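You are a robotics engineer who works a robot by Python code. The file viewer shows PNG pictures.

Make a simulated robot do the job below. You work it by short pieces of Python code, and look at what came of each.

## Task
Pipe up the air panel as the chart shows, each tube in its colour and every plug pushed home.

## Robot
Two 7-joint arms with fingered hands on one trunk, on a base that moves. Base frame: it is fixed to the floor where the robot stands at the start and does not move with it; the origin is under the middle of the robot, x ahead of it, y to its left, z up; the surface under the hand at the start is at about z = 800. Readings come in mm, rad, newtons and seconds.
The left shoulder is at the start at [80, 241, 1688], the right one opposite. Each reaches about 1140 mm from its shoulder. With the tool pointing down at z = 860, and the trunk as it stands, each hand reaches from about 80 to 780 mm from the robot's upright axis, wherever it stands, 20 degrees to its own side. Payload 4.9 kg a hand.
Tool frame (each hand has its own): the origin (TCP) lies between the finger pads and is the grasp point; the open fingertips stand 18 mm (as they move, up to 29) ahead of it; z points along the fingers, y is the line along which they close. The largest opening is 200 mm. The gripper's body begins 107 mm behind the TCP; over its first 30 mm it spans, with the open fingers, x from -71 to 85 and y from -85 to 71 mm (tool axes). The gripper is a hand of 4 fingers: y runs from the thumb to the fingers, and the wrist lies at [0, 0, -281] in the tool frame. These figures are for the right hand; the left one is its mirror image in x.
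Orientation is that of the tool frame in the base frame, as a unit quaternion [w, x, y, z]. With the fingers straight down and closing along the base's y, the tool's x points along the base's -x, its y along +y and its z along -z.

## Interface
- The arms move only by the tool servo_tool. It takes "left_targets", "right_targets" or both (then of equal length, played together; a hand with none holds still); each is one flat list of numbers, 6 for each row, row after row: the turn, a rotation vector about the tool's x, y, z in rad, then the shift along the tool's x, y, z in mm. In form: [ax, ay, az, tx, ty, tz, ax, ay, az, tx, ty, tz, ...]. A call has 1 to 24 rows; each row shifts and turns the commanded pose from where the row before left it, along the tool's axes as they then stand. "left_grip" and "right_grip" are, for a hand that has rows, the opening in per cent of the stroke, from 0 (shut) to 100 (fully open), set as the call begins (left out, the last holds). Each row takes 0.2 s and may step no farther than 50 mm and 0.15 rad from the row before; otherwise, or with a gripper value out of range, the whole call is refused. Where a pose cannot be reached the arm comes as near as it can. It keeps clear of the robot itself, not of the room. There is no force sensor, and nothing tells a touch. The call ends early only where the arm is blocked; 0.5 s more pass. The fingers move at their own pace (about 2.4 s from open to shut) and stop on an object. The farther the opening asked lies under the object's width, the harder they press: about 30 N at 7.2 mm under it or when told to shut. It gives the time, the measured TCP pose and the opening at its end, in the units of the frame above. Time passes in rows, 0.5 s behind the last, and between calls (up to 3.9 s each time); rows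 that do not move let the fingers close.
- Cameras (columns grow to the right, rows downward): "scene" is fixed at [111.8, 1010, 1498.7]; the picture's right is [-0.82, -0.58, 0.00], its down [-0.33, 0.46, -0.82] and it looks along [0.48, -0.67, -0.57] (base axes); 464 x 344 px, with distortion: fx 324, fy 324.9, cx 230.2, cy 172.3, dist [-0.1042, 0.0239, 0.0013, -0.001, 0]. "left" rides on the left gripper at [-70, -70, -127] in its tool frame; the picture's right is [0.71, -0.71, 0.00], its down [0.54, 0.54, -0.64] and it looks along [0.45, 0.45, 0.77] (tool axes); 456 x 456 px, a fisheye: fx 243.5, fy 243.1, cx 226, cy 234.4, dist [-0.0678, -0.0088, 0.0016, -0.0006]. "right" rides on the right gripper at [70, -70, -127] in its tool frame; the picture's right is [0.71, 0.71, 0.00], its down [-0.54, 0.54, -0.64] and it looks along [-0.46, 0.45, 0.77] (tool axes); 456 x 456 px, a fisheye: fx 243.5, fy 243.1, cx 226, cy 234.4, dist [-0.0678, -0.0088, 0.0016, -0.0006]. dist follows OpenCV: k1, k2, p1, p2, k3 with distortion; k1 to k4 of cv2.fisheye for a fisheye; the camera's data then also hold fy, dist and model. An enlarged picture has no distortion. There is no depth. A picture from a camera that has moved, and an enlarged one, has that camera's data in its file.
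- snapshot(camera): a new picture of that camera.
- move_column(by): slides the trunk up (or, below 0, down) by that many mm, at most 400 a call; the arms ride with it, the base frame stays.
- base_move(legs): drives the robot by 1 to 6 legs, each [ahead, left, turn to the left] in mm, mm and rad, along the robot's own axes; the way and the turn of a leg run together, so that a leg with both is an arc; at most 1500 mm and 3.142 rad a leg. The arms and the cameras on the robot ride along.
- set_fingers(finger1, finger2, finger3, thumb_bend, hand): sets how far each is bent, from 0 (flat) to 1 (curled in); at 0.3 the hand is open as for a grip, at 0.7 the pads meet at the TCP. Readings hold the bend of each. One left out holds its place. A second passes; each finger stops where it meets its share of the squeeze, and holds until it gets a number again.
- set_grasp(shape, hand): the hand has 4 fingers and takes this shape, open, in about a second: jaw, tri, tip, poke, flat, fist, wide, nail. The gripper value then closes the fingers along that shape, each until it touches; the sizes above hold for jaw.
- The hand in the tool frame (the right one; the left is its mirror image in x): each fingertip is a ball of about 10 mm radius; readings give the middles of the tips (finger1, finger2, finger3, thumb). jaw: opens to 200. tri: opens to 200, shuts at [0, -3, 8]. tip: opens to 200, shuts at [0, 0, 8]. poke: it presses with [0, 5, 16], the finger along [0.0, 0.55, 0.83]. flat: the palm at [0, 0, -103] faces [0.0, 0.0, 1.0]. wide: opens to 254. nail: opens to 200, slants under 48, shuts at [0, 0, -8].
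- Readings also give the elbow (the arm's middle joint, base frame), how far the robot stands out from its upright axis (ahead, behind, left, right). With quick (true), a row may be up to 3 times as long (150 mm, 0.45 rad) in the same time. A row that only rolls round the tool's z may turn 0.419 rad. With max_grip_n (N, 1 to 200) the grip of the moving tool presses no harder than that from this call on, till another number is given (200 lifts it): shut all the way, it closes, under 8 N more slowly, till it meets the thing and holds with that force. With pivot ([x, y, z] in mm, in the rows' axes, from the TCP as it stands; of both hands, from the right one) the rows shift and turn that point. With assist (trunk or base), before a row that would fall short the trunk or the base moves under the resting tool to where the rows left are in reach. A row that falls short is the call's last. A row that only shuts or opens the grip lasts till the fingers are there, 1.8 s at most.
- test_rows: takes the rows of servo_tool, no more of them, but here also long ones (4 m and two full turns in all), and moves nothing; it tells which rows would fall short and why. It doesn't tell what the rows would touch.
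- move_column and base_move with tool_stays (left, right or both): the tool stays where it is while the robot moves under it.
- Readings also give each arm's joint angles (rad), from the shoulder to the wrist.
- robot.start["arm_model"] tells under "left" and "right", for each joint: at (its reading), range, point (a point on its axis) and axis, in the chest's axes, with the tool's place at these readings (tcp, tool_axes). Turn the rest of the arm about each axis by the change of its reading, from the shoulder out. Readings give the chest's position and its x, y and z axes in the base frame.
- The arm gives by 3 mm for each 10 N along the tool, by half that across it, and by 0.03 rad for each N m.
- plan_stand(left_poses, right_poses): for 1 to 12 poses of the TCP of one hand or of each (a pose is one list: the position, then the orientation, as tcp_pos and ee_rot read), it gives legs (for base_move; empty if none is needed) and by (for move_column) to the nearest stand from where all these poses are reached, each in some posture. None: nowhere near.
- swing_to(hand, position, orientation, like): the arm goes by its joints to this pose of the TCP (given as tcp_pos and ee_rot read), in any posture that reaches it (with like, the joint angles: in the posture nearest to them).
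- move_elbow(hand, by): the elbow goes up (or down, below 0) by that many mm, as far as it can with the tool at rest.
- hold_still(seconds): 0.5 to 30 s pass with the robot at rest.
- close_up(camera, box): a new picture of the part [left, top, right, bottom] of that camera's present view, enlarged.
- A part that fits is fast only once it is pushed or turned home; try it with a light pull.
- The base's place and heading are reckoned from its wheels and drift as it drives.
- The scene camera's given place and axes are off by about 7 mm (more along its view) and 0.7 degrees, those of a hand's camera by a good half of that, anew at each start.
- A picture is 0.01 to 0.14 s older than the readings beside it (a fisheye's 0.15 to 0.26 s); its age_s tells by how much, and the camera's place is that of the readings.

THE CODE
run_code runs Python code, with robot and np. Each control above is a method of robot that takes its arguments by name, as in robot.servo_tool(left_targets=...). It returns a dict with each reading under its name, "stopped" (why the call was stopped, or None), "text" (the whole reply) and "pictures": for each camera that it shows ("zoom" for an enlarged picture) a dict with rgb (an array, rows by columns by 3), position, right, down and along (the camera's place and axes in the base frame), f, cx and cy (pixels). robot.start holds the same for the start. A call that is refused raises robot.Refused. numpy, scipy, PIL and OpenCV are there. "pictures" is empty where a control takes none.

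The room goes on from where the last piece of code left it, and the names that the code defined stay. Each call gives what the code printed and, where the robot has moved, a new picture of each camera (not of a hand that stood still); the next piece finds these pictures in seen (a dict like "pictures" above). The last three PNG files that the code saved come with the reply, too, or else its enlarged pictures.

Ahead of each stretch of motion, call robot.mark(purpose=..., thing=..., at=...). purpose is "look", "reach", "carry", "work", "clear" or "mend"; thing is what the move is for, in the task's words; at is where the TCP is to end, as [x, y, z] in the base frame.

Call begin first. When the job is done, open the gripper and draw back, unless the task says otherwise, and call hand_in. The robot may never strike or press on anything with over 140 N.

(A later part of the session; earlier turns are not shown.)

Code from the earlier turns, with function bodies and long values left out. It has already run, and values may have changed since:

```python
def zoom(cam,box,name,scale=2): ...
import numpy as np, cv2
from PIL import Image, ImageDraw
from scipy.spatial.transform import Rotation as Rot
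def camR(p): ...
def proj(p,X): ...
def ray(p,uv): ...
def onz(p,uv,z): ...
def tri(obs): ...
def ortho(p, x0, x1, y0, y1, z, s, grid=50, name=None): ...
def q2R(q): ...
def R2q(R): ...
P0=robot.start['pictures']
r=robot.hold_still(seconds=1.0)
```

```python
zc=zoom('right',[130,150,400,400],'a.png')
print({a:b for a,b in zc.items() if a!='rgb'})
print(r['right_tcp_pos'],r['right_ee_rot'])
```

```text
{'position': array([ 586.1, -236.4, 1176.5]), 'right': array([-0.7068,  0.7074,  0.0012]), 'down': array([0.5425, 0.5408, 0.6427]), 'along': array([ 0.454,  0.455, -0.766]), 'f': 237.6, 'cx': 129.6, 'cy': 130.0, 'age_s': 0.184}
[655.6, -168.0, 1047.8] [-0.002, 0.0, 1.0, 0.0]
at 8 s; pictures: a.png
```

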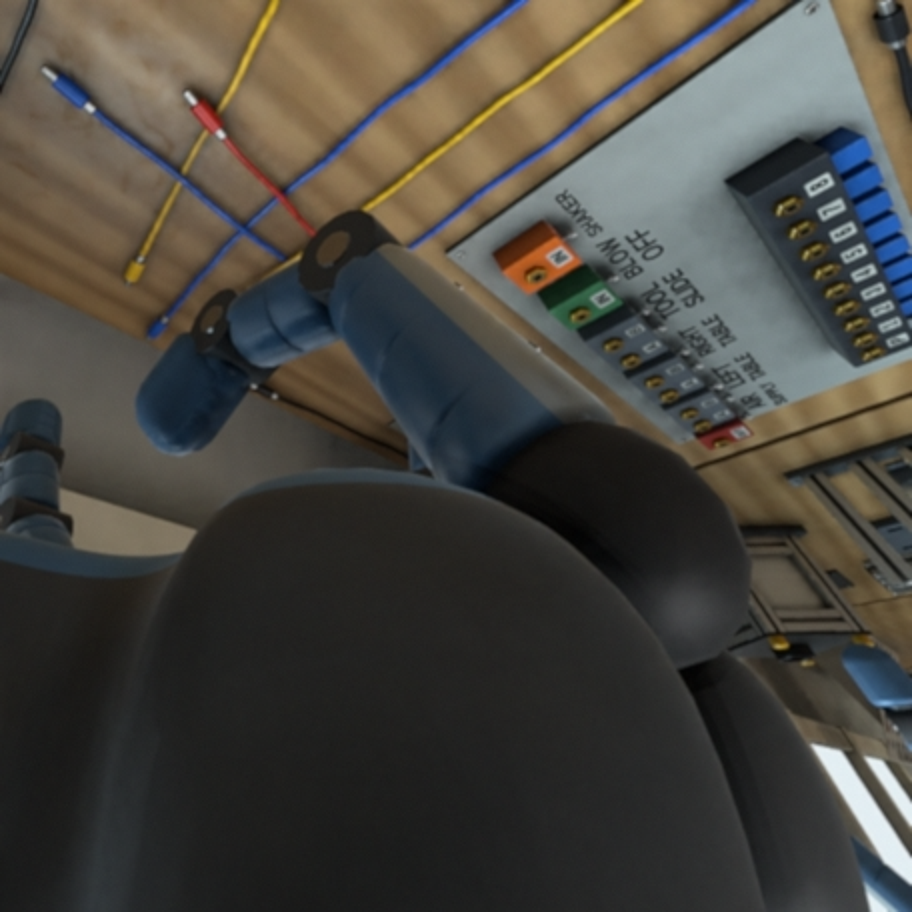

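```python
def toolcam(p,pos,q):
    R=q2R(q); t=dict(p); t['position']=R.T@(p['position']-np.array(pos))
    for k in('right','down','along'): t[k]=R.T@p[k]
    return t
tc=toolcam(zc,r['right_tcp_pos'],r['right_ee_rot'])
print(tc['position'],tc['right'],tc['down'],tc['along'])
def ony(p,uv,y,ax=1):
    d=ray(p,uv); return p['position']+d*(y-p['position'][ax])/d[ax]
for n,uv,y in [('PIP',(334,250),-13),('DIP',(214,318),-12),('base',(620,540),0)]:
    print(n,ony(tc,np.array(uv)/2,y))
print(proj(tc,[-25.9,0,-56.7])*2)
# start picture, right cam
t0=toolcam(P0['right'],robot.start['right_tcp_pos'],robot.start['right_ee_rot'])
print('open f1 PIP',ony(t0,(378,159),-13),'DIP',ony(t0,(356,117),-12))
print('open thumb PIP',ony(t0,(62,162),13,0),'DIP',ony(t0,(88,118),12,0))
```

```text
[  70.01424194  -68.4        -128.42097152] [0.70679915 0.7074     0.0016272 ] [-0.53992487  0.5408     -0.64486485] [-0.45706036  0.455       0.76417788]
PIP [ 36.62838099 -13.         -50.75644838]
DIP [ -3.34963881 -12.         -43.2324718 ]
base [  57.56559705    0.         -108.3071429 ]
[188.56444794 415.72977561]
open f1 PIP [ 91.03007764 -13.         -56.94942756] DIP [103.87972761 -12.         -17.62915327]
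open thumb PIP [ 13.         -93.79236162 -63.74729608] DIP [  12.         -106.12728283  -25.67642241]
at 8 s; pictures: none, as the robot has not moved
```

```python
r=robot.set_grasp(shape='poke',hand='right')
print(r['right_bend'],r['right_fingertips'],r['time'])
r=robot.hold_still(seconds=1.0)
print(r['right_bend'],r['right_fingertips'],r['time'])
zc=zoom('right',[100,110,400,400],'a.png')
zoom('scene',[235,50,315,130],'b.png')
```

```text
[0.75, 0.75, 0.75, 0.83] [[32.8, 0.6, -37.4], [-0.2, 32.7, -35.8], [-32.4, 0.6, -33.9], [0.0, 6.5, 4.8]] 9.8
[0.75, 0.75, 0.75, 0.81] [[34.0, 0.3, -38.7], [-0.8, 33.5, -39.1], [-33.9, 0.0, -37.4], [0.0, -0.1, 8.2]] 10.8
at 11 s; pictures: scene, right, a.png, b.png
```

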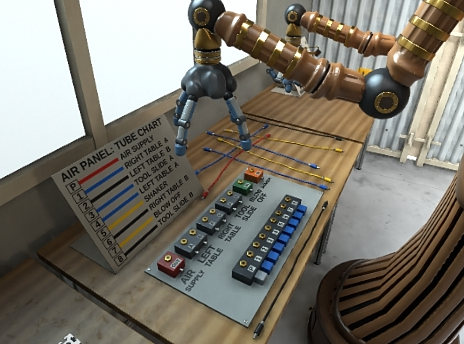

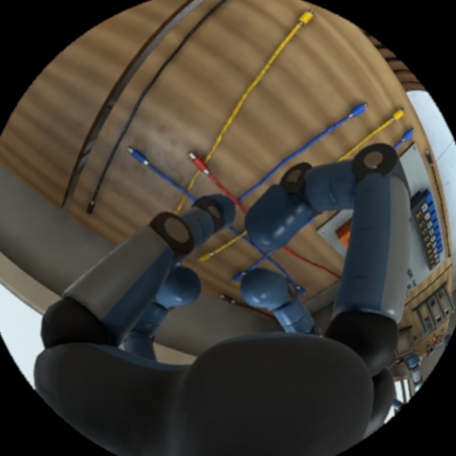

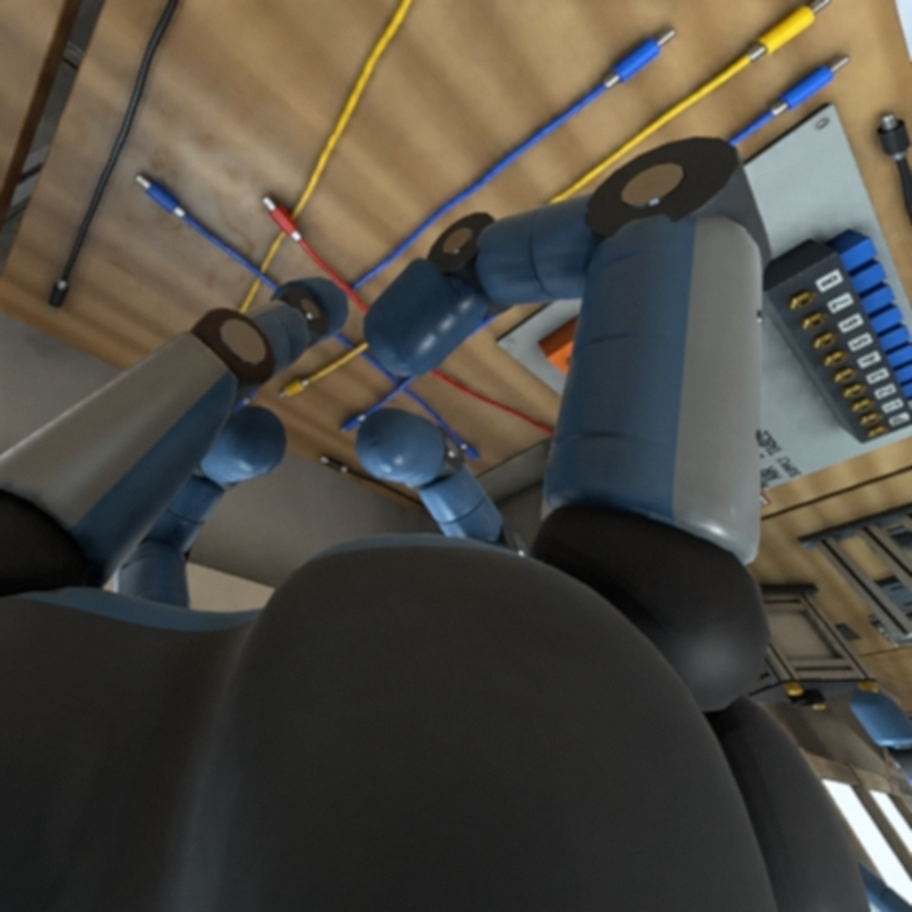

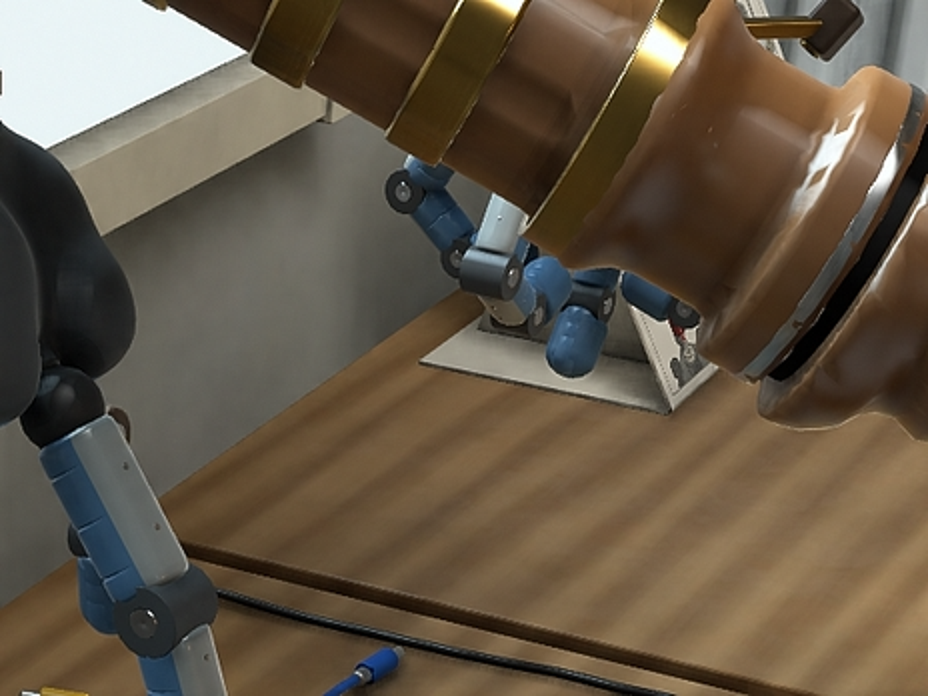

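```python
r=robot.set_fingers(finger2=0.63,thumb_bend=0.63,finger3=1.0,hand='right')
print(r['right_bend'],r['right_fingertips'],r['time'])
r=robot.hold_still(seconds=1.0)
print(r['right_bend'],r['right_fingertips'],r['right_gripper_width'],r['time'])
zc=zoom('right',[130,130,340,340],'a.png')
zoom('scene',[235,50,315,130],'b.png')
```

```text
[0.75, 0.81, 0.81, 0.32] [[34.0, 0.3, -38.7], [-1.0, 13.5, -33.2], [-13.0, -1.0, -32.1], [0.6, -41.8, 17.0]] 12.0
[0.75, 0.79, 0.79, 0.64] [[34.0, 0.3, -38.7], [4.0, 7.4, -21.7], [-8.2, -3.1, -20.7], [0.4, -25.1, 7.4]] 47.1 13.0
at 13 s; pictures: scene, right, a.png, b.png
```

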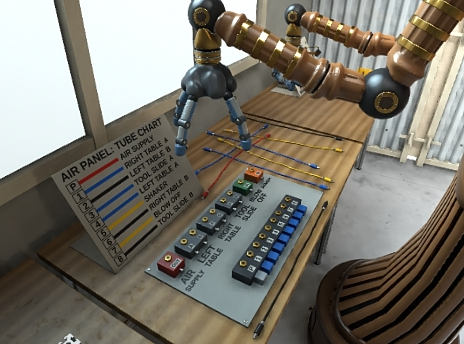

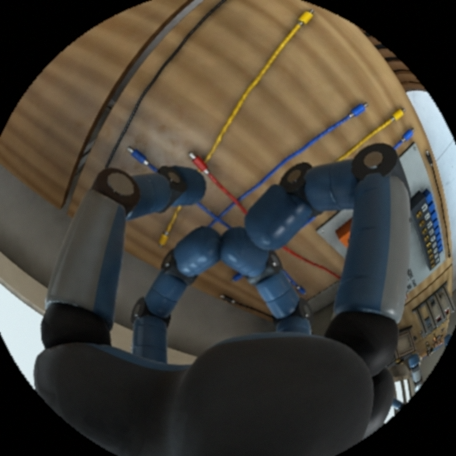

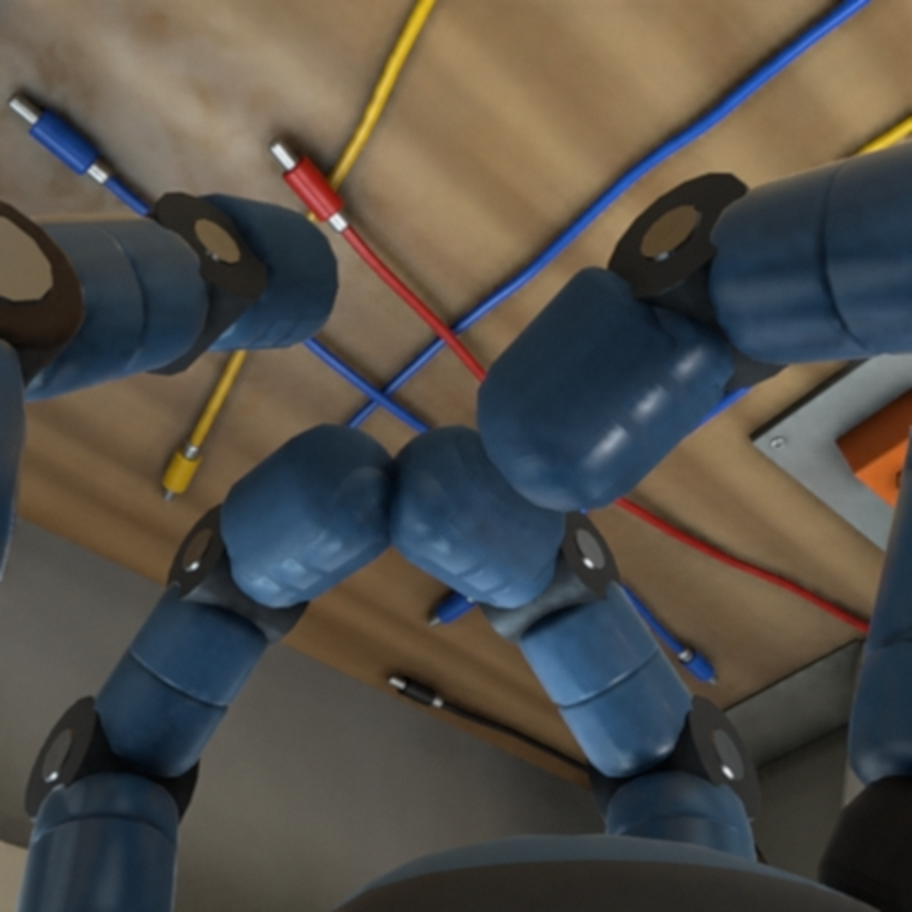

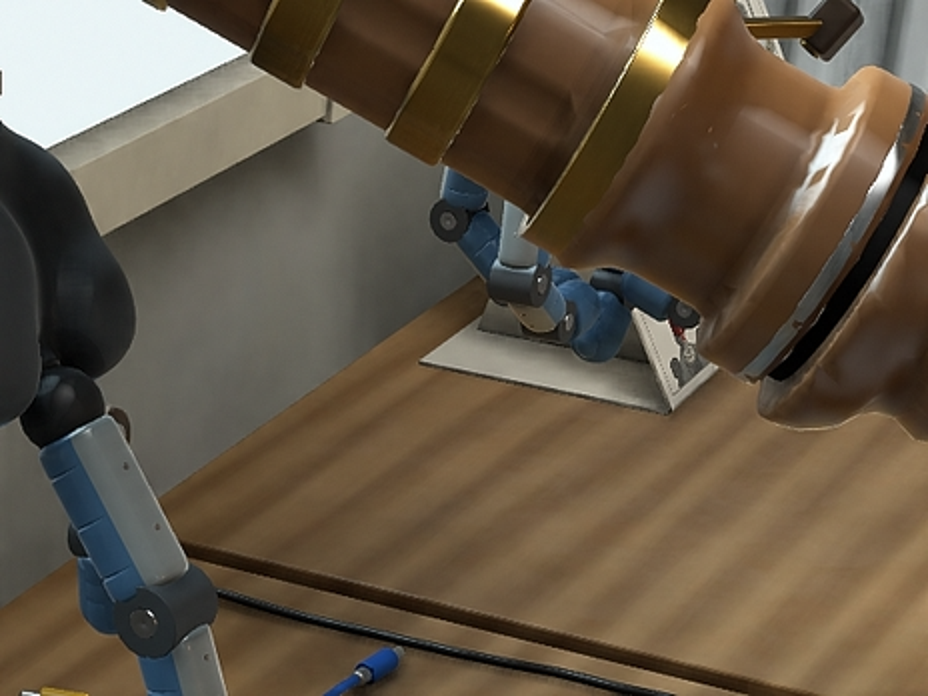

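```python
r=robot.hold_still(seconds=1.0)
print(r['right_bend'],r['right_fingertips'],r['right_gripper_width'],r['time'])
r=robot.hold_still(seconds=1.0)
print(r['right_bend'],r['right_fingertips'],r['right_gripper_width'],r['time'])
zc=zoom('right',[130,130,340,340],'a.png')
```

```text
[0.75, 0.78, 0.78, 0.63] [[34.0, 0.3, -38.7], [3.8, 8.2, -19.0], [-7.5, -4.0, -19.3], [-0.8, -24.9, 5.8]] 46.6 14.0
[0.75, 0.78, 0.78, 0.63] [[34.0, 0.3, -38.7], [4.0, 8.5, -17.2], [-8.1, -3.4, -16.3], [-0.8, -24.9, 5.8]] 46.6 15.0
at 15 s; pictures: scene, a.png
```

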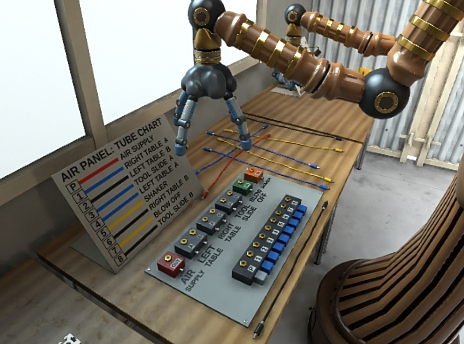

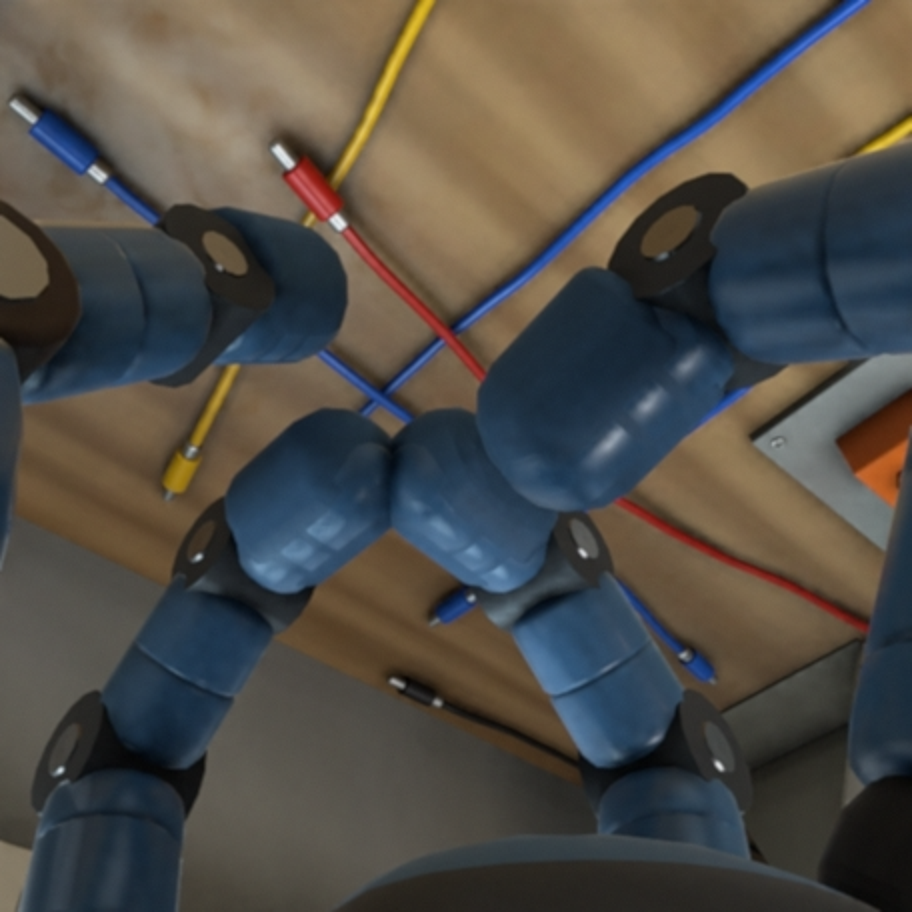

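```python
r=robot.set_fingers(finger2=0.55,hand='right')
print(r['right_bend'],r['right_fingertips'],r['right_gripper_width'],r['time'])
r=robot.hold_still(seconds=1.0)
print(r['right_bend'],r['right_fingertips'],r['right_gripper_width'],r['time'])
zc=zoom('right',[130,130,340,340],'a.png')
```

```text
[0.75, 0.64, 0.87, 0.63] [[34.0, 0.3, -38.7], [0.4, 32.6, -2.7], [8.5, 0.3, -34.0], [-0.8, -24.9, 5.8]] 46.6 16.3
[0.75, 0.55, 1.0, 0.63] [[34.7, -0.1, -38.2], [0.5, 46.8, 7.4], [24.7, -0.4, -56.4], [-0.8, -24.9, 5.8]] 46.7 17.3
at 17 s; pictures: scene, a.png
```

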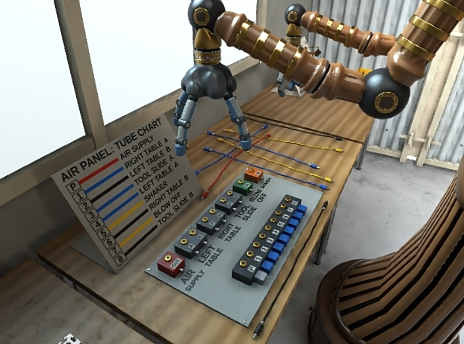

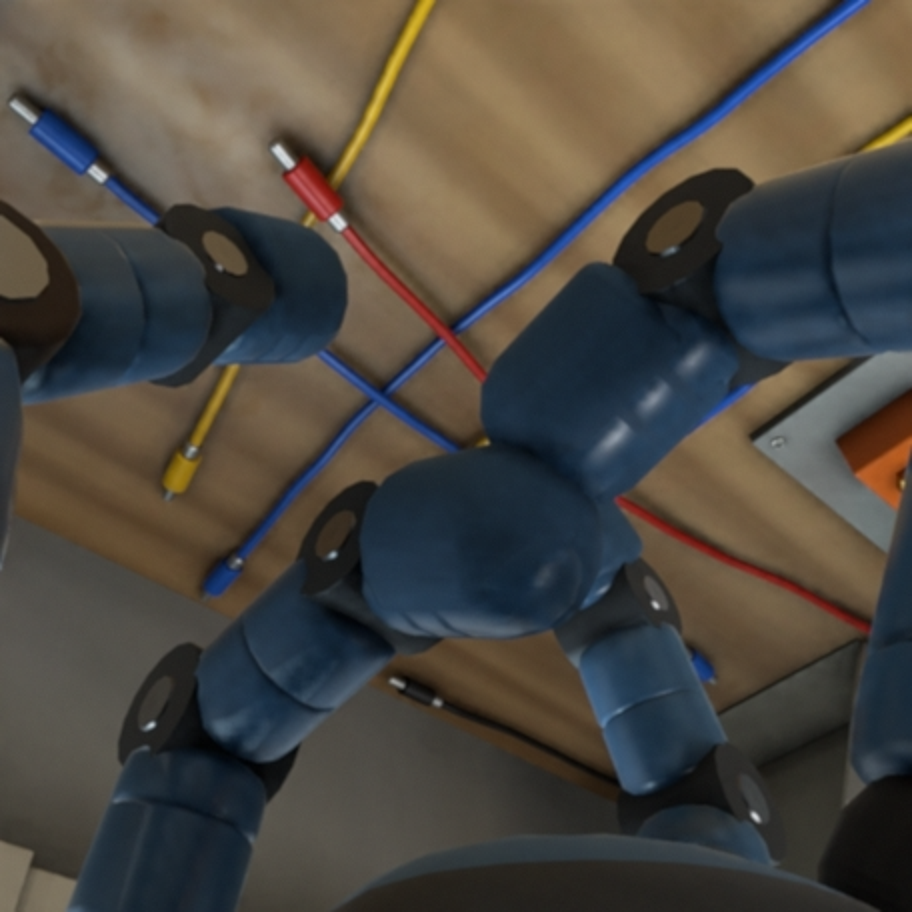

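```python
h2=r'''
def camnow(cam):
    return robot.snapshot(camera=cam)['pictures'][cam]
def look(cam,X,size=76,base=None):
    p=base if base is not None else camnow(cam)
    u,v=proj(p,X); H,W=p['rgb'].shape[:2]
    sx=size; sy=size*H/W
    l=float(np.clip(u-sx/2,0,W-sx)); t=float(np.clip(v-sy/2,0,H-sy))
    return robot.close_up(camera=cam,box=[int(l),int(t),int(l+sx),int(t+sy)])['pictures']['zoom']
def patch(p,X,half=16,s=8):
    return ortho(p,X[0]-half,X[0]+half,X[1]-half,X[1]+half,X[2],s,grid=0)
def montage(ims,ncol,name):
    h=max(i.shape[0] for i in ims); w=max(i.shape[1] for i in ims)
    nr=(len(ims)+ncol-1)//ncol; M=np.zeros((nr*(h+2),ncol*(w+2),3),np.uint8)
    for k,i in enumerate(ims):
        a,b=divmod(k,ncol); M[a*(h+2):a*(h+2)+i.shape[0],b*(w+2):b*(w+2)+i.shape[1]]=i
    Image.fromarray(M).save(name)
'''
open('helper.py','a').write(h2); exec(h2)
names=['P','1','2','3','4','5','6','7','8','AIR','LTA','LTB','RTA','RTB','TSA','TSB','BLOW','SHK']
# rough places from the z=800 top views (px in those views)
def px2w(u,v): return np.array([1100-v/0.9,850-u/0.9,800.])
sc=[(300,610),(336,607),(372,604),(407,601),(443,598),(479,595),(515,592),(551,588),(587,585),(205,449),(271,443),(310,440),(371,434),(410,430),(469,427),(509,423),(577,416),(652,410)]
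lf=[(263,651),(300,648),(338,645),(375,642),(412,639),(449,636),(486,633),(523,629),None,(165,485),(232,479),(273,475),(335,470),(376,467),(438,461),(479,458),(552,452),(635,444)]
S0={}
for n,a,b in zip(names,sc,lf):
    if b is None: continue
    X,e=tri([(P0['scene'],proj(P0['scene'],px2w(*a))),(P0['left'],proj(P0['left'],px2w(*b)))])
    S0[n]=X; print(n,X.round(1),e)
S0['8']=2*S0['7']-S0['6']
pl=camnow('left'); ps=camnow('scene'); pr=camnow('right')
ZL={n:look('left',S0[n],base=pl) for n in names}
ZS={n:look('scene',S0[n],78,base=ps) for n in names}
montage([patch(ZL[n],S0[n],18,5) for n in names],6,'a.png')
montage([patch(ZS[n],S0[n],18,5) for n in names],6,'b.png')
```

```text
P [403.2 542.2 839. ] [2.59, 2.59]
1 [406.4 504.6 839.2] [2.52, 2.52]
2 [409.6 466.3 839. ] [2.79, 2.79]
3 [412.8 429.  838.9] [3.06, 3.06]
4 [415.9 391.5 839.2] [2.97, 2.97]
5 [419.1 354.  839.6] [2.86, 2.86]
6 [422.3 316.6 839.9] [2.75, 2.75]
7 [426.4 279.3 840.3] [2.64, 2.64]
AIR [571.4 642.4 838.6] [2.84, 2.84]
LTA [577.5 573.6 839.4] [2.57, 2.57]
LTB [581.4 532.2 838.7] [2.44, 2.44]
RTA [586.8 469.  840. ] [2.56, 2.56]
RTB [590.4 427.9 840.4] [3.21, 3.21]
TSA [595.5 364.8 838.7] [2.41, 2.41]
TSB [598.9 323.5 839.8] [2.68, 2.68]
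BLOW [605.8 250.9 840. ] [3.95, 3.95]
SHK [614.2 167.2 837.6] [5.09, 5.09]
at 17 s; pictures: a.png, b.png
```

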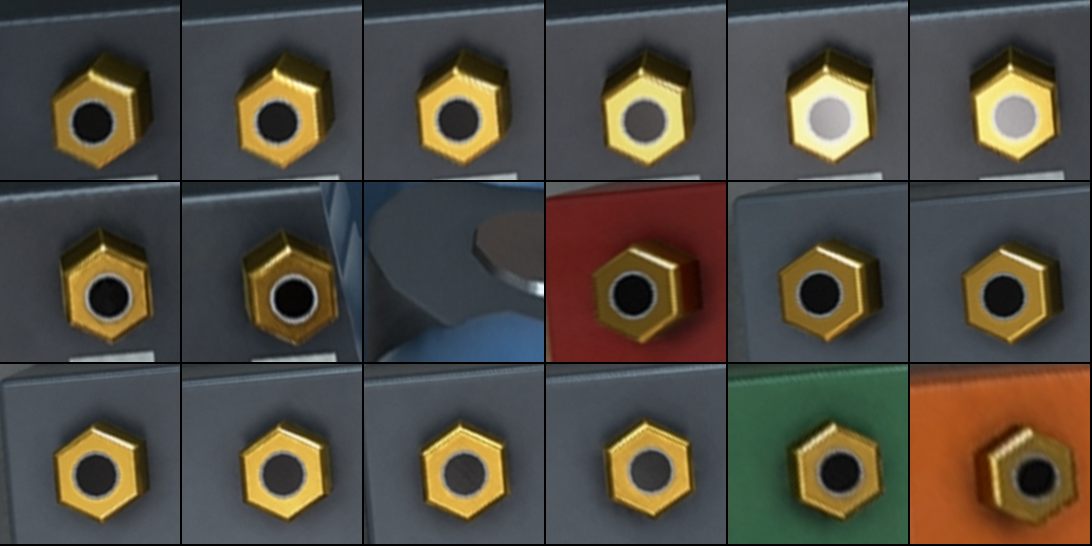

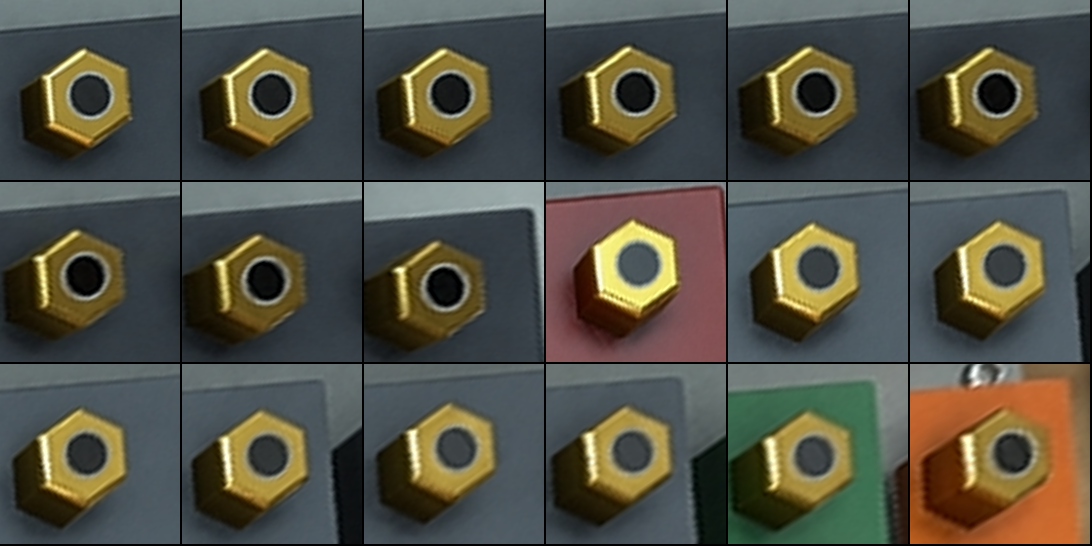

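```python
h3=r'''
from scipy.optimize import least_squares
from scipy import ndimage as ndi
def findhole(p,X,half=16,s=8):
    im=patch(p,X,half,s).astype(np.float32)
    yl=(im[...,0]-im[...,2])/(im.sum(-1)+90)
    yl=np.clip(yl,0,0.16)
    R=int(8*s); yy,xx=np.mgrid[-R:R+1,-R:R+1]; rr=np.hypot(xx,yy)/s
    T=np.clip((rr-5.0)*2+.5,0,1).astype(np.float32); M=(rr<7.2).astype(np.float32)
    T0=(T-(T*M).sum()/M.sum())*M
    num=cv2.filter2D(yl,-1,T0); m1=cv2.filter2D(yl,-1,M); m2=cv2.filter2D(yl*yl,-1,M)
    c=num/np.sqrt((m2-m1*m1/M.sum()+0.05)*(T0*T0).sum())
    c[:R]=c[-R:]=-1; c[:,:R]=c[:,-R:]=-1
    v,u=np.unravel_index(np.argmax(c),c.shape)
    du=(c[v,u+1]-c[v,u-1])/(2*(2*c[v,u]-c[v,u+1]-c[v,u-1])); dv=(c[v+1,u]-c[v-1,u])/(2*(2*c[v,u]-c[v+1,u]-c[v-1,u]))
    Y=np.array([X[0]+half-(v+dv+.5)/s,X[1]+half-(u+du+.5)/s,X[2]])
    return Y,float(c[v,u])
def meta(p): return {k:v for k,v in p.items() if k!='rgb'}
'''
open('helper.py','a').write(h3); exec(h3)
ZR={n:look('right',S0[n],base=pr) for n in names}
OBS=[]
for cam,Z in (('left',ZL),('scene',ZS),('right',ZR)):
    for n in names:
        Y,c=findhole(Z[n],S0[n],20,8)
        print(cam,n,(Y-S0[n]).round(1),round(c,2))
        if c>0.75: OBS.append((cam,meta(Z[n]),n,Y))
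montage([patch(ZR[n],S0[n],18,5) for n in names],6,'a.png')
print(r['right_tcp_pos'],r['right_ee_rot'],pr['position'],r['left_tcp_pos'],r['left_ee_rot'],pl['position'])
for p_,h in((pr,'right'),(pl,'left')):
    t=toolcam(p_,r[h+'_tcp_pos'],r[h+'_ee_rot']); print(t['position'],camR(t))
```

```text
left P [-6.6 -0.5  0. ] 0.94
left 1 [-6.4 -1.1  0. ] 0.92
left 2 [-6.1 -0.9  0. ] 0.92
left 3 [-6.3 -1.8  0. ] 0.97
left 4 [-5.8 -2.4  0. ] 0.94
left 5 [-5.5 -2.9  0. ] 0.97
left 6 [-5.1 -3.7  0. ] 0.94
left 7 [-5.4 -4.4  0. ] 0.98
left 8 [-3.6 -9.2  0. ] 0.31
left AIR [-4.7  0.6  0. ] 0.97
left LTA [-4.4 -0.4  0. ] 0.94
left LTB [-4.9 -0.7  0. ] 0.93
left RTA [-4.3 -1.2  0. ] 0.9
left RTB [-4.2 -2.2  0. ] 0.91
left TSA [-4.1 -2.1  0. ] 0.91
left TSB [-3.4 -3.   0. ] 0.9
left BLOW [-3.8 -4.4  0. ] 0.91
left SHK [-4.8 -7.2  0. ] 0.89
scene P [-1.1 -0.1  0. ] 0.96
scene 1 [-0.9  0.   0. ] 0.96
scene 2 [-0.8  0.6  0. ] 0.96
scene 3 [-0.5  0.1  0. ] 0.96
scene 4 [-0.5  0.3  0. ] 0.96
scene 5 [-0.7  0.6  0. ] 0.97
scene 6 [-0.8  0.9  0. ] 0.97
scene 7 [-1.7  1.2  0. ] 0.97
scene 8 [-3.1  1.8  0. ] 0.97
scene AIR [ 1.6 -0.5  0. ] 0.96
scene LTA [ 0.8 -0.1  0. ] 0.94
scene LTB [ 1.2 -1.   0. ] 0.93
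scene RTA [0.  0.7 0. ] 0.93
scene RTB [-0.3  0.8  0. ] 0.92
scene TSA [ 1.1 -0.5  0. ] 0.92
scene TSB [0.4 0.7 0. ] 0.92
scene BLOW [-0.5  0.8  0. ] 0.92
scene SHK [ 0.1 -2.6  0. ] 0.93
right P [11.5  1.5  0. ] 0.34
right 1 [-4.4  7.4  0. ] 0.64
right 2 [-4.3  7.8  0. ] 0.71
right 3 [-4.2  7.   0. ] 0.76
right 4 [-3.6  5.6  0. ] 0.78
right 5 [-3.4  4.   0. ] 0.83
right 6 [-2.9  2.5  0. ] 0.85
right 7 [-3.3  0.7  0. ] 0.84
right 8 [-3.8 -0.9  0. ] 0.88
right AIR [  9.7 -11.8   0. ] 0.01
right LTA [-10.5   2.5   0. ] 0.28
right LTB [ -3.7 -10.7   0. ] 0.27
right RTA [ 9.9 -7.1  0. ] 0.12
right RTB [-10.5 -11.9   0. ] 0.17
right TSA [-11.4   3.1   0. ] 0.0
right TSB [11.9 11.9  0. ] 0.0
right BLOW [11.9 11.9  0. ] 0.0
right SHK [ -4.1 -10.2   0. ] 0.38
[655.6, -168.0, 1047.8] [-0.002, 0.0, 1.0, 0.0] [ 586.1 -236.4 1176.6] [587.5, 431.3, 1117.8] [0.0, 0.0, 1.0, -0.002] [ 656.2  361.6 1244.8]
[  70.01464194  -68.4        -128.52097072] [[ 0.70679915  0.7074      0.0016272 ]
 [-0.53992487  0.5408     -0.64486485]
 [-0.45706036  0.455       0.76417788]]
[ -68.7         -70.20744037 -126.72018512] [[ 7.07200000e-01 -7.07002744e-01  7.28005488e-04]
 [ 5.40300000e-01  5.39721672e-01 -6.45664043e-01]
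 [ 4.56000000e-01  4.56958357e-01  7.63678283e-01]]
at 17 s; pictures: a.png
```

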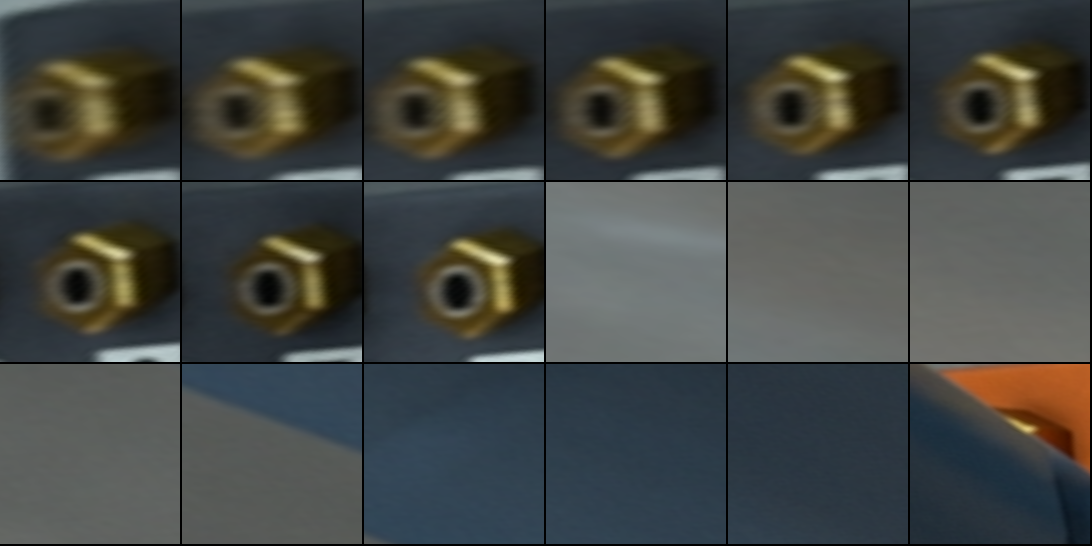

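```python
tc=toolcam(zc,r['right_tcp_pos'],r['right_ee_rot'])
for n,uv,y,ax in [('thumb DIP',(226,252),12,0),('thumb PIP',(18,260),13,0),('f1 DIP',(675,228),-12,1),('f3 DIP',(335,532),-12,1),('f3 PIP',(155,703),-13,1),('f2 DIP',(652,593),12,0),('f2 PIP',(748,797),13,0)]:
    print(n,ony(tc,np.array(uv)/2,y,ax).round(1))
z1=look('scene',[400,520,830],78,base=ps); z2=look('scene',[570,600,830],78,base=ps)
def save(p,name,scale=2):
    im=Image.fromarray(p['rgb']); im.resize((int(im.width*scale),int(im.height*scale)),Image.BICUBIC).save(name)
save(z1,'a.png'); save(z2,'b.png')
z3=zoom('scene',[45,110,225,280],'c.png')
```

```text
thumb DIP [ 12.  -46.5 -18.6]
thumb PIP [ 13.  -66.9 -49.7]
f1 DIP [ 59.1 -12.  -29.7]
f3 DIP [ -2.  -12.  -38.9]
f3 PIP [-42.3 -13.  -49.2]
f2 DIP [ 12.   55.1 -18.1]
f2 PIP [ 13.   67.5 -55.1]
at 17 s; pictures: a.png, b.png, c.png
```

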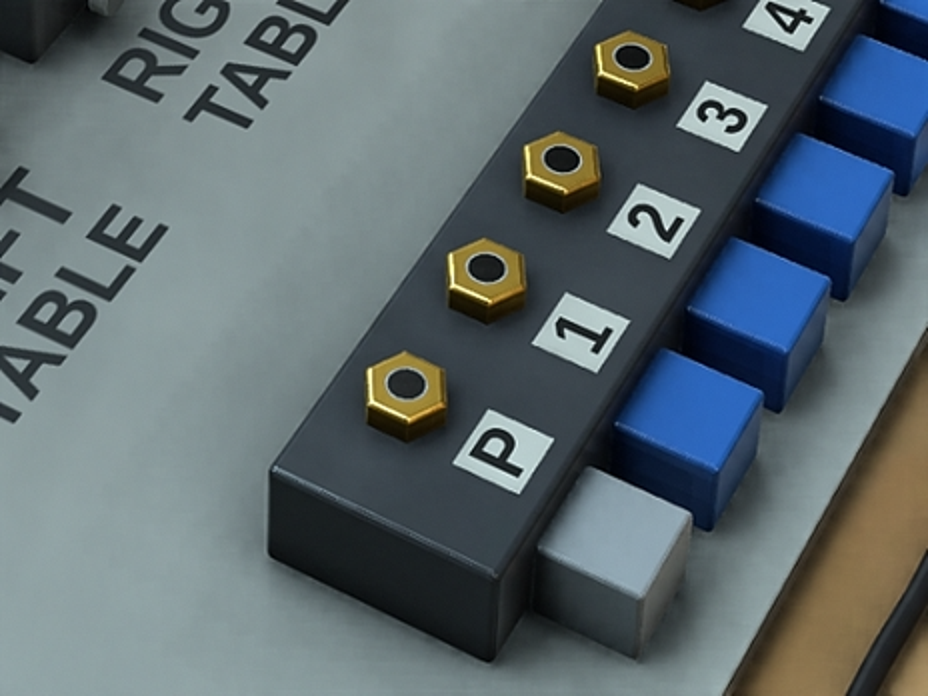

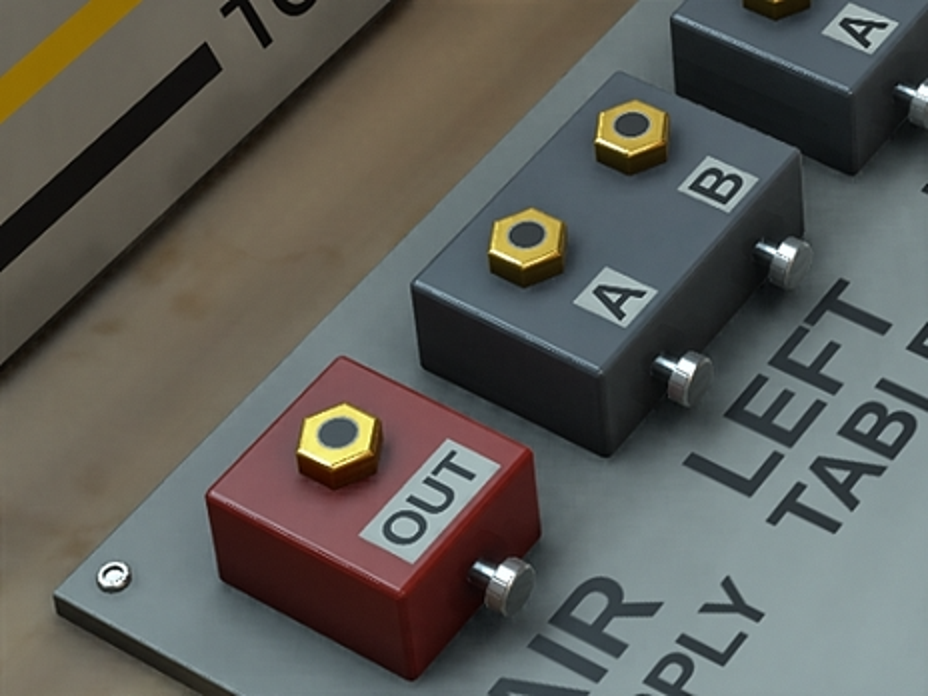

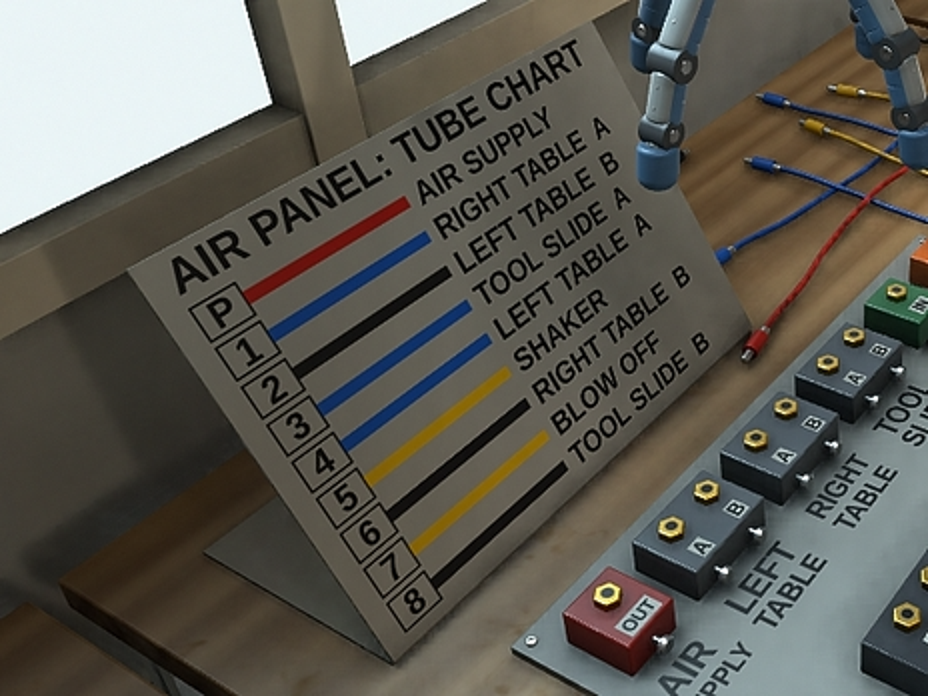

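```python
def vert(p,uvt,uvb,zb):
    B=onz(p,np.array(uvb)/2,zb); d=ray(p,np.array(uvt)/2)
    t=np.dot((B-p['position'])[:2],d[:2])/np.dot(d[:2],d[:2]); return (p['position']+t*d).round(1),B.round(1)
print('plate',vert(z2,(55,592),(57,610),800))
print('red block',vert(z2,(410,590),(413,678),806))
print('manifold',vert(z1,(498,575),(491,660),806))
print('valve',vert(z1,(643,597),(637,660),806))
print('nut',vert(z1,(403,421),(404,441),832))
A=onz(z3,(392/2,663/2),800);B=onz(z3,(755/2,333/2),800);F=onz(z3,(203/2,552/2),800)
print('chart bottom',A,B,'foot',F)
t=(B-A)/np.linalg.norm(B-A)
for Pt,uv in((A,(128,270)),(B,(592,20))):
    d=ray(z3,np.array(uv)/2); s=np.dot(Pt-z3['position'],t)/np.dot(d,t); print('top',z3['position']+s*d)
plugs0={'redR':(732,-160),'redL':(686,345),'bA_R':(792,-248),'bA_L':(800,265),'bB_far':(885,98),'bB_near':(370,58),'y1_far':(888,-2),'y1_near':(372,4),'bC_far':(972,-28),'bC_near':(455,-50),'y2_far':(915,-98),'y2_near':(415,-235),'k2_far':(963,-268),'k2_near':(450,-330),'k1_R':(328,150),'k1_L':(282,655),'k3_R':(968,145)}
ims=[];ims2=[]
ZP={}
for n,xy in plugs0.items():
    X=np.array([*xy,807.])
    a=look('right',X,76,base=pr); b=look('scene',X,78,base=ps); ZP[n]=(a,b)
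    ia=patch(a,X,40,2.5); ib=patch(b,X,40,2.5)
    cv2.putText(ia,n,(3,14),0,0.5,(255,255,255),1); cv2.putText(ib,n,(3,14),0,0.5,(255,255,255),1)
    ims.append(ia);ims2.append(ib)
montage(ims,6,'a.png');montage(ims2,6,'b.png')
```

```text
plate (array([615. , 693.2, 806. ]), array([615.2, 693.6, 800. ]))
red block (array([532.3, 662. , 834.9]), array([533.7, 663.7, 806. ]))
manifold (array([361. , 569.6, 834.4]), array([361.4, 569.8, 806. ]))
valve (array([336. , 551.9, 827.2]), array([336.1, 551.9, 806. ]))
nut (array([397.3, 550.7, 838.5]), array([397. , 550.5, 832. ]))
chart bottom [673.54410158 745.15577752 800.        ] [700.74658498 332.53021603 800.        ] foot [863.99609653 762.00411244 800.        ]
top [ 820.49729755  754.84371798 1062.52966366]
top [ 849.36900349  342.32820057 1064.0140735 ]
at 17 s; pictures: a.png, b.png
```

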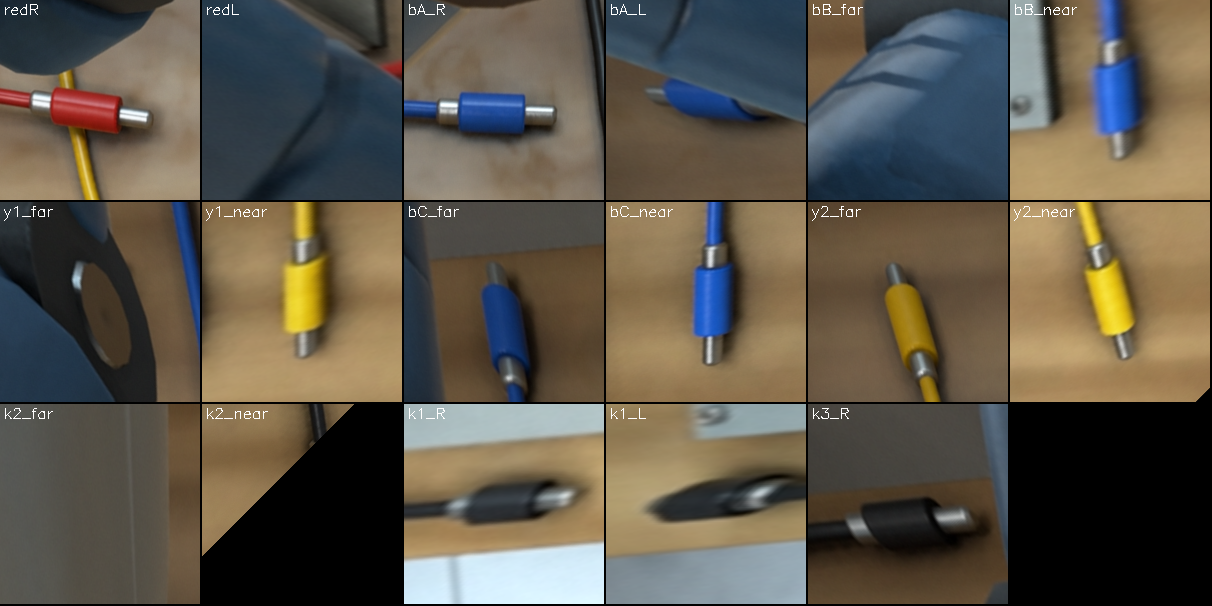

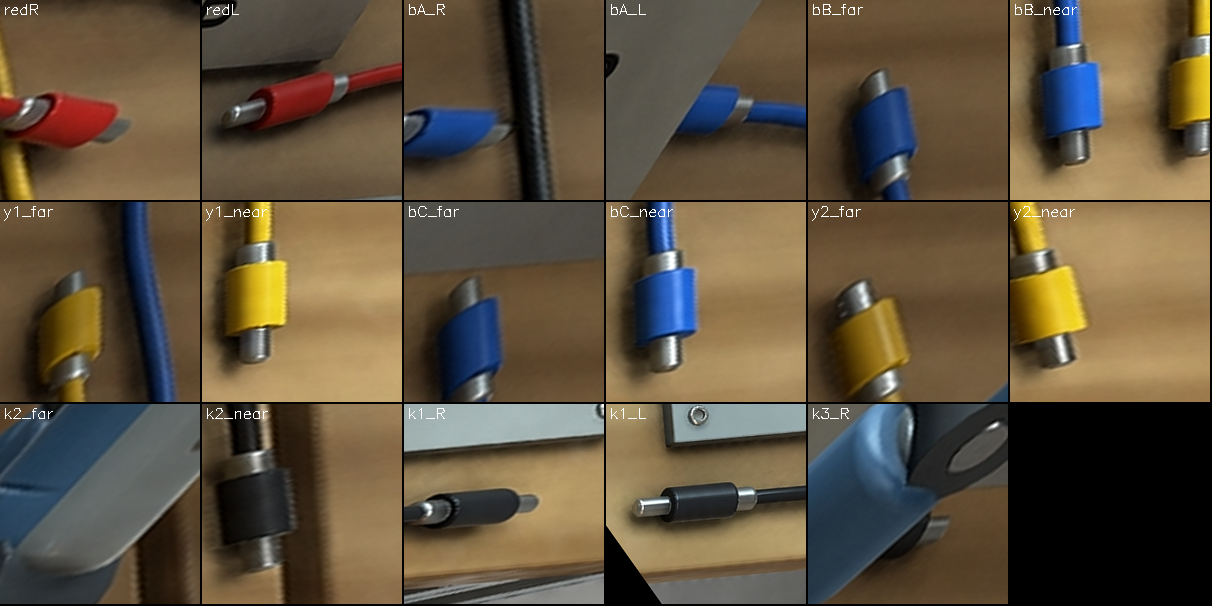

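```python
h4=r'''
AM=robot.start['arm_model']
def fk(h,q,full=False):
    m=AM[h]; R=np.eye(3); t=np.zeros(3); pts=[]; axs=[]
    for a,p,q0,qi in zip(m['axis'],m['point'],m['at'],q):
        a=np.array(a)/np.linalg.norm(a); p=np.array(p)
        pts.append(R@p+t); axs.append(R@a)
        d=qi-q0; K=np.array([[0,-a[2],a[1]],[a[2],0,-a[0]],[-a[1],a[0],0]])
        Ri=np.eye(3)+np.sin(d)*K+(1-np.cos(d))*K@K
        t=t+R@(p-Ri@p); R=R@Ri
    P=R@np.array(m['tcp'])+t; RR=R@np.array(m['tool_axes']).T
    return (P,RR,np.array(pts),np.array(axs)) if full else (P,RR)
def ik(h,P,R,chest,q0,it=80,center=0.0):
    rg=np.array(AM[h]['range']); q=np.array(q0,float); P=np.array(P)-chest
    for i in range(it):
        p,r,pts,axs=fk(h,q,True)
        e=np.r_[(P-p)/300,Rot.from_matrix(R@r.T).as_rotvec()]
        J=np.r_[np.cross(axs,p-pts).T/300,axs.T]
        if np.linalg.norm(e)<1e-3 and (center==0 or i>it//2): break
        Ji=J.T@np.linalg.inv(J@J.T+0.002*np.eye(6)); dq=Ji@e
        if center and i<it*0.6:
            x=(q-rg.mean(1))/(rg[:,1]-rg[:,0])*2
            dq+=(np.eye(7)-np.linalg.pinv(J)@J)@(-center*x**5)
        n=np.abs(dq).max(); dq*=min(1,0.3/max(n,1e-9))
        q=np.clip(q+dq,rg[:,0],rg[:,1])
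    p,r=fk(h,q)
    return q,np.linalg.norm(P-p),np.linalg.norm(Rot.from_matrix(R@r.T).as_rotvec())
def margin(h,q):
    rg=np.array(AM[h]['range']); return float(np.minimum(q-rg[:,0],rg[:,1]-q).min())
SX={'right':1.,'left':-1.}
def Rlean(h,az,pitch):
    """az (deg): heading of the pin at pick-up = side to which the hand leans at plug-in.
    pitch (deg): -50 at pick-up (leaning back over the tube), +40 at plug-in."""
    a=np.radians(az); p=np.radians(pitch); u=np.array([np.cos(a),np.sin(a),0.]); k=np.array([0,0,1.])
    z=-k*np.cos(p)-u*np.sin(p); x=(u*np.cos(p)-k*np.sin(p))*SX[h]
    return np.array([x,np.cross(z,x),z]).T
'''
open('helper.py','a').write(h4); exec(h4)
print(fk('right',r['right_joint angles'])[0]+r['chest position'],r['right_tcp_pos'])
rng=np.random.default_rng(0)
def best(h,P,R,chest,n=6):
    rg=np.array(AM[h]['range']); out=[]
    for i in range(n):
        q0=np.array(AM[h]['at']); 
        if i: q0[4:]=rng.uniform(rg[4:,0],rg[4:,1])*0.8
        q,e,er=ik(h,P,R,chest,q0,50,0.4)
        if e<2 and er<0.01: out.append((round(margin(h,q),2),q.round(2)))
    out.sort(key=lambda t:-t[0]); return out
tasks=[('right','redR',(732,-160,810),-98,-50),('right','bB_far',(885,98,810),3,-50),('right','bB_near',(370,58,810),184,-50),
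('right','k1R',(328,150,810),-85,-50),('right','bA_R',(792,-248,810),-90,-50),('right','k2near',(450,-330,810),187,-50),('right','k2far',(963,-268,810),5,-50),
('right','P',(403,542,857),-150,40),('right','8',(430,242,857),-150,40),
('left','corr',(490,200,816),-85,-50),('left','open',(450,-100,810),-85,-50),
('left','AIR',(571,642,857),45,40),('left','RTA',(587,469,857),45,40),('left','LTB',(581,532,857),-35,40),('left','TSB',(599,323,857),-35,40),('left','SHK',(614,167,857),45,40)]
import time
for chest in ([6,1,1688],[6,150,1560],[-40,150,1500]):
    print('chest',chest)
    for h,n,P,az,pt in tasks:
        b=best(h,P,Rlean(h,az,pt),np.array(chest),5)
        print('  ',h,n,b[:1])
```

```text
[ 653.64925352 -168.60872373 1052.4513386 ] [655.6, -168.0, 1047.8]
chest [6, 1, 1688]
   right redR []
   right bB_far []
   right bB_near []
   right k1R []
   right bA_R []
   right k2near []
   right k2far []
   right P []
   right 8 [(1.17, array([-0.48,  0.05, -0.68,  1.2 , -0.56, -0.74, -0.6 ]))]
   left corr [(0.56, array([ 0.34,  0.13,  0.1 ,  0.88,  0.8 , -1.45, -0.64]))]
   left open [(0.98, array([-0.11,  0.  , -0.24,  1.02,  1.07, -0.91, -0.22]))]
   left AIR []
   left RTA []
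   left LTB []
   left TSB []
   left SHK []
chest [6, 150, 1560]
   right redR []
   right bB_far [(0.63, array([-0.66,  0.61,  1.  ,  0.67, -0.54, -0.23,  1.53]))]
   right bB_near [(0.27, array([-1.04,  0.85,  2.02,  1.09,  1.77,  1.74,  1.18]))]
   right k1R [(0.13, array([-1.74,  1.01,  2.3 ,  1.16,  0.97,  1.15,  0.72]))]
   right bA_R []
   right k2near [(0.38, array([-0.07,  0.77,  1.53,  0.64,  1.53,  1.63,  0.9 ]))]
   right k2far []
   right P [(0.9, array([-0.76,  0.33, -0.74,  1.23, -0.39, -1.1 , -0.47]))]
   right 8 [(0.7, array([-0.34, -0.36, -0.38,  1.87, -0.28, -0.85, -1.33]))]
   left corr [(0.58, array([-0.01, -0.11,  0.06,  1.5 ,  0.89, -1.43, -0.12]))]
   left open [(1.15, array([-0.04,  0.02, -0.64,  1.35,  0.83, -0.86,  0.38]))]
   left AIR []
   left RTA [(0.34, array([-0.13,  1.01,  1.88,  0.78,  1.78,  1.67, -1.59]))]
   left LTB [(0.61, array([-0.47,  0.94,  1.77,  0.88, -1.81, -1.39,  0.6 ]))]
   left TSB [(0.28, array([-0.6 ,  0.81,  1.21,  0.62,  1.89,  1.72, -2.17]))]
   left SHK [(0.57, array([ 0.31,  0.79, -1.33,  0.77, -1.61,  1.44, -0.46]))]
chest [-40, 150, 1500]
   right redR []
   right bB_far [(0.68, array([-0.61,  0.66,  0.89,  0.71, -0.5 , -0.35,  1.54]))]
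   right bB_near [(0.36, array([ 0.42,  0.91, -1.93,  1.14, -1.44,  1.65,  2.33]))]
   right k1R [(0.24, array([-0.31,  1.04, -2.17,  1.29, -1.82,  1.77,  1.78]))]
   right bA_R []
   right k2near [(0.34, array([-0.1 ,  0.89,  1.63,  0.69,  1.39,  1.67,  0.86]))]
   right k2far []
   right P [(0.83, array([-0.72,  0.34, -0.66,  1.35, -0.33, -1.17, -0.63]))]
   right 8 [(0.6, array([-0.33, -0.28, -0.36,  1.96, -0.2 , -1.01, -1.41]))]
   left corr [(0.48, array([ 0.05, -0.04,  0.  ,  1.57,  0.87, -1.52, -0.01]))]
   left open [(1.02, array([-0.24,  0.08, -0.4 ,  1.43,  0.79, -0.99,  0.47]))]
   left AIR []
   left RTA [(0.29, array([-0.1 ,  1.11,  1.91,  0.75,  1.68,  1.71, -1.54]))]
   left LTB [(0.4, array([-0.43,  0.9 ,  1.43,  0.85,  1.57,  1.6 , -2.57]))]
   left TSB [(0.31, array([-0.55,  0.99,  1.48,  0.56, -1.59, -1.7 ,  0.95]))]
   left SHK [(0.69, array([ 0.26,  1.1 , -1.87,  0.73, -0.98,  1.29, -0.51]))]
at 17 s; pictures: none, as the robot has not moved
```

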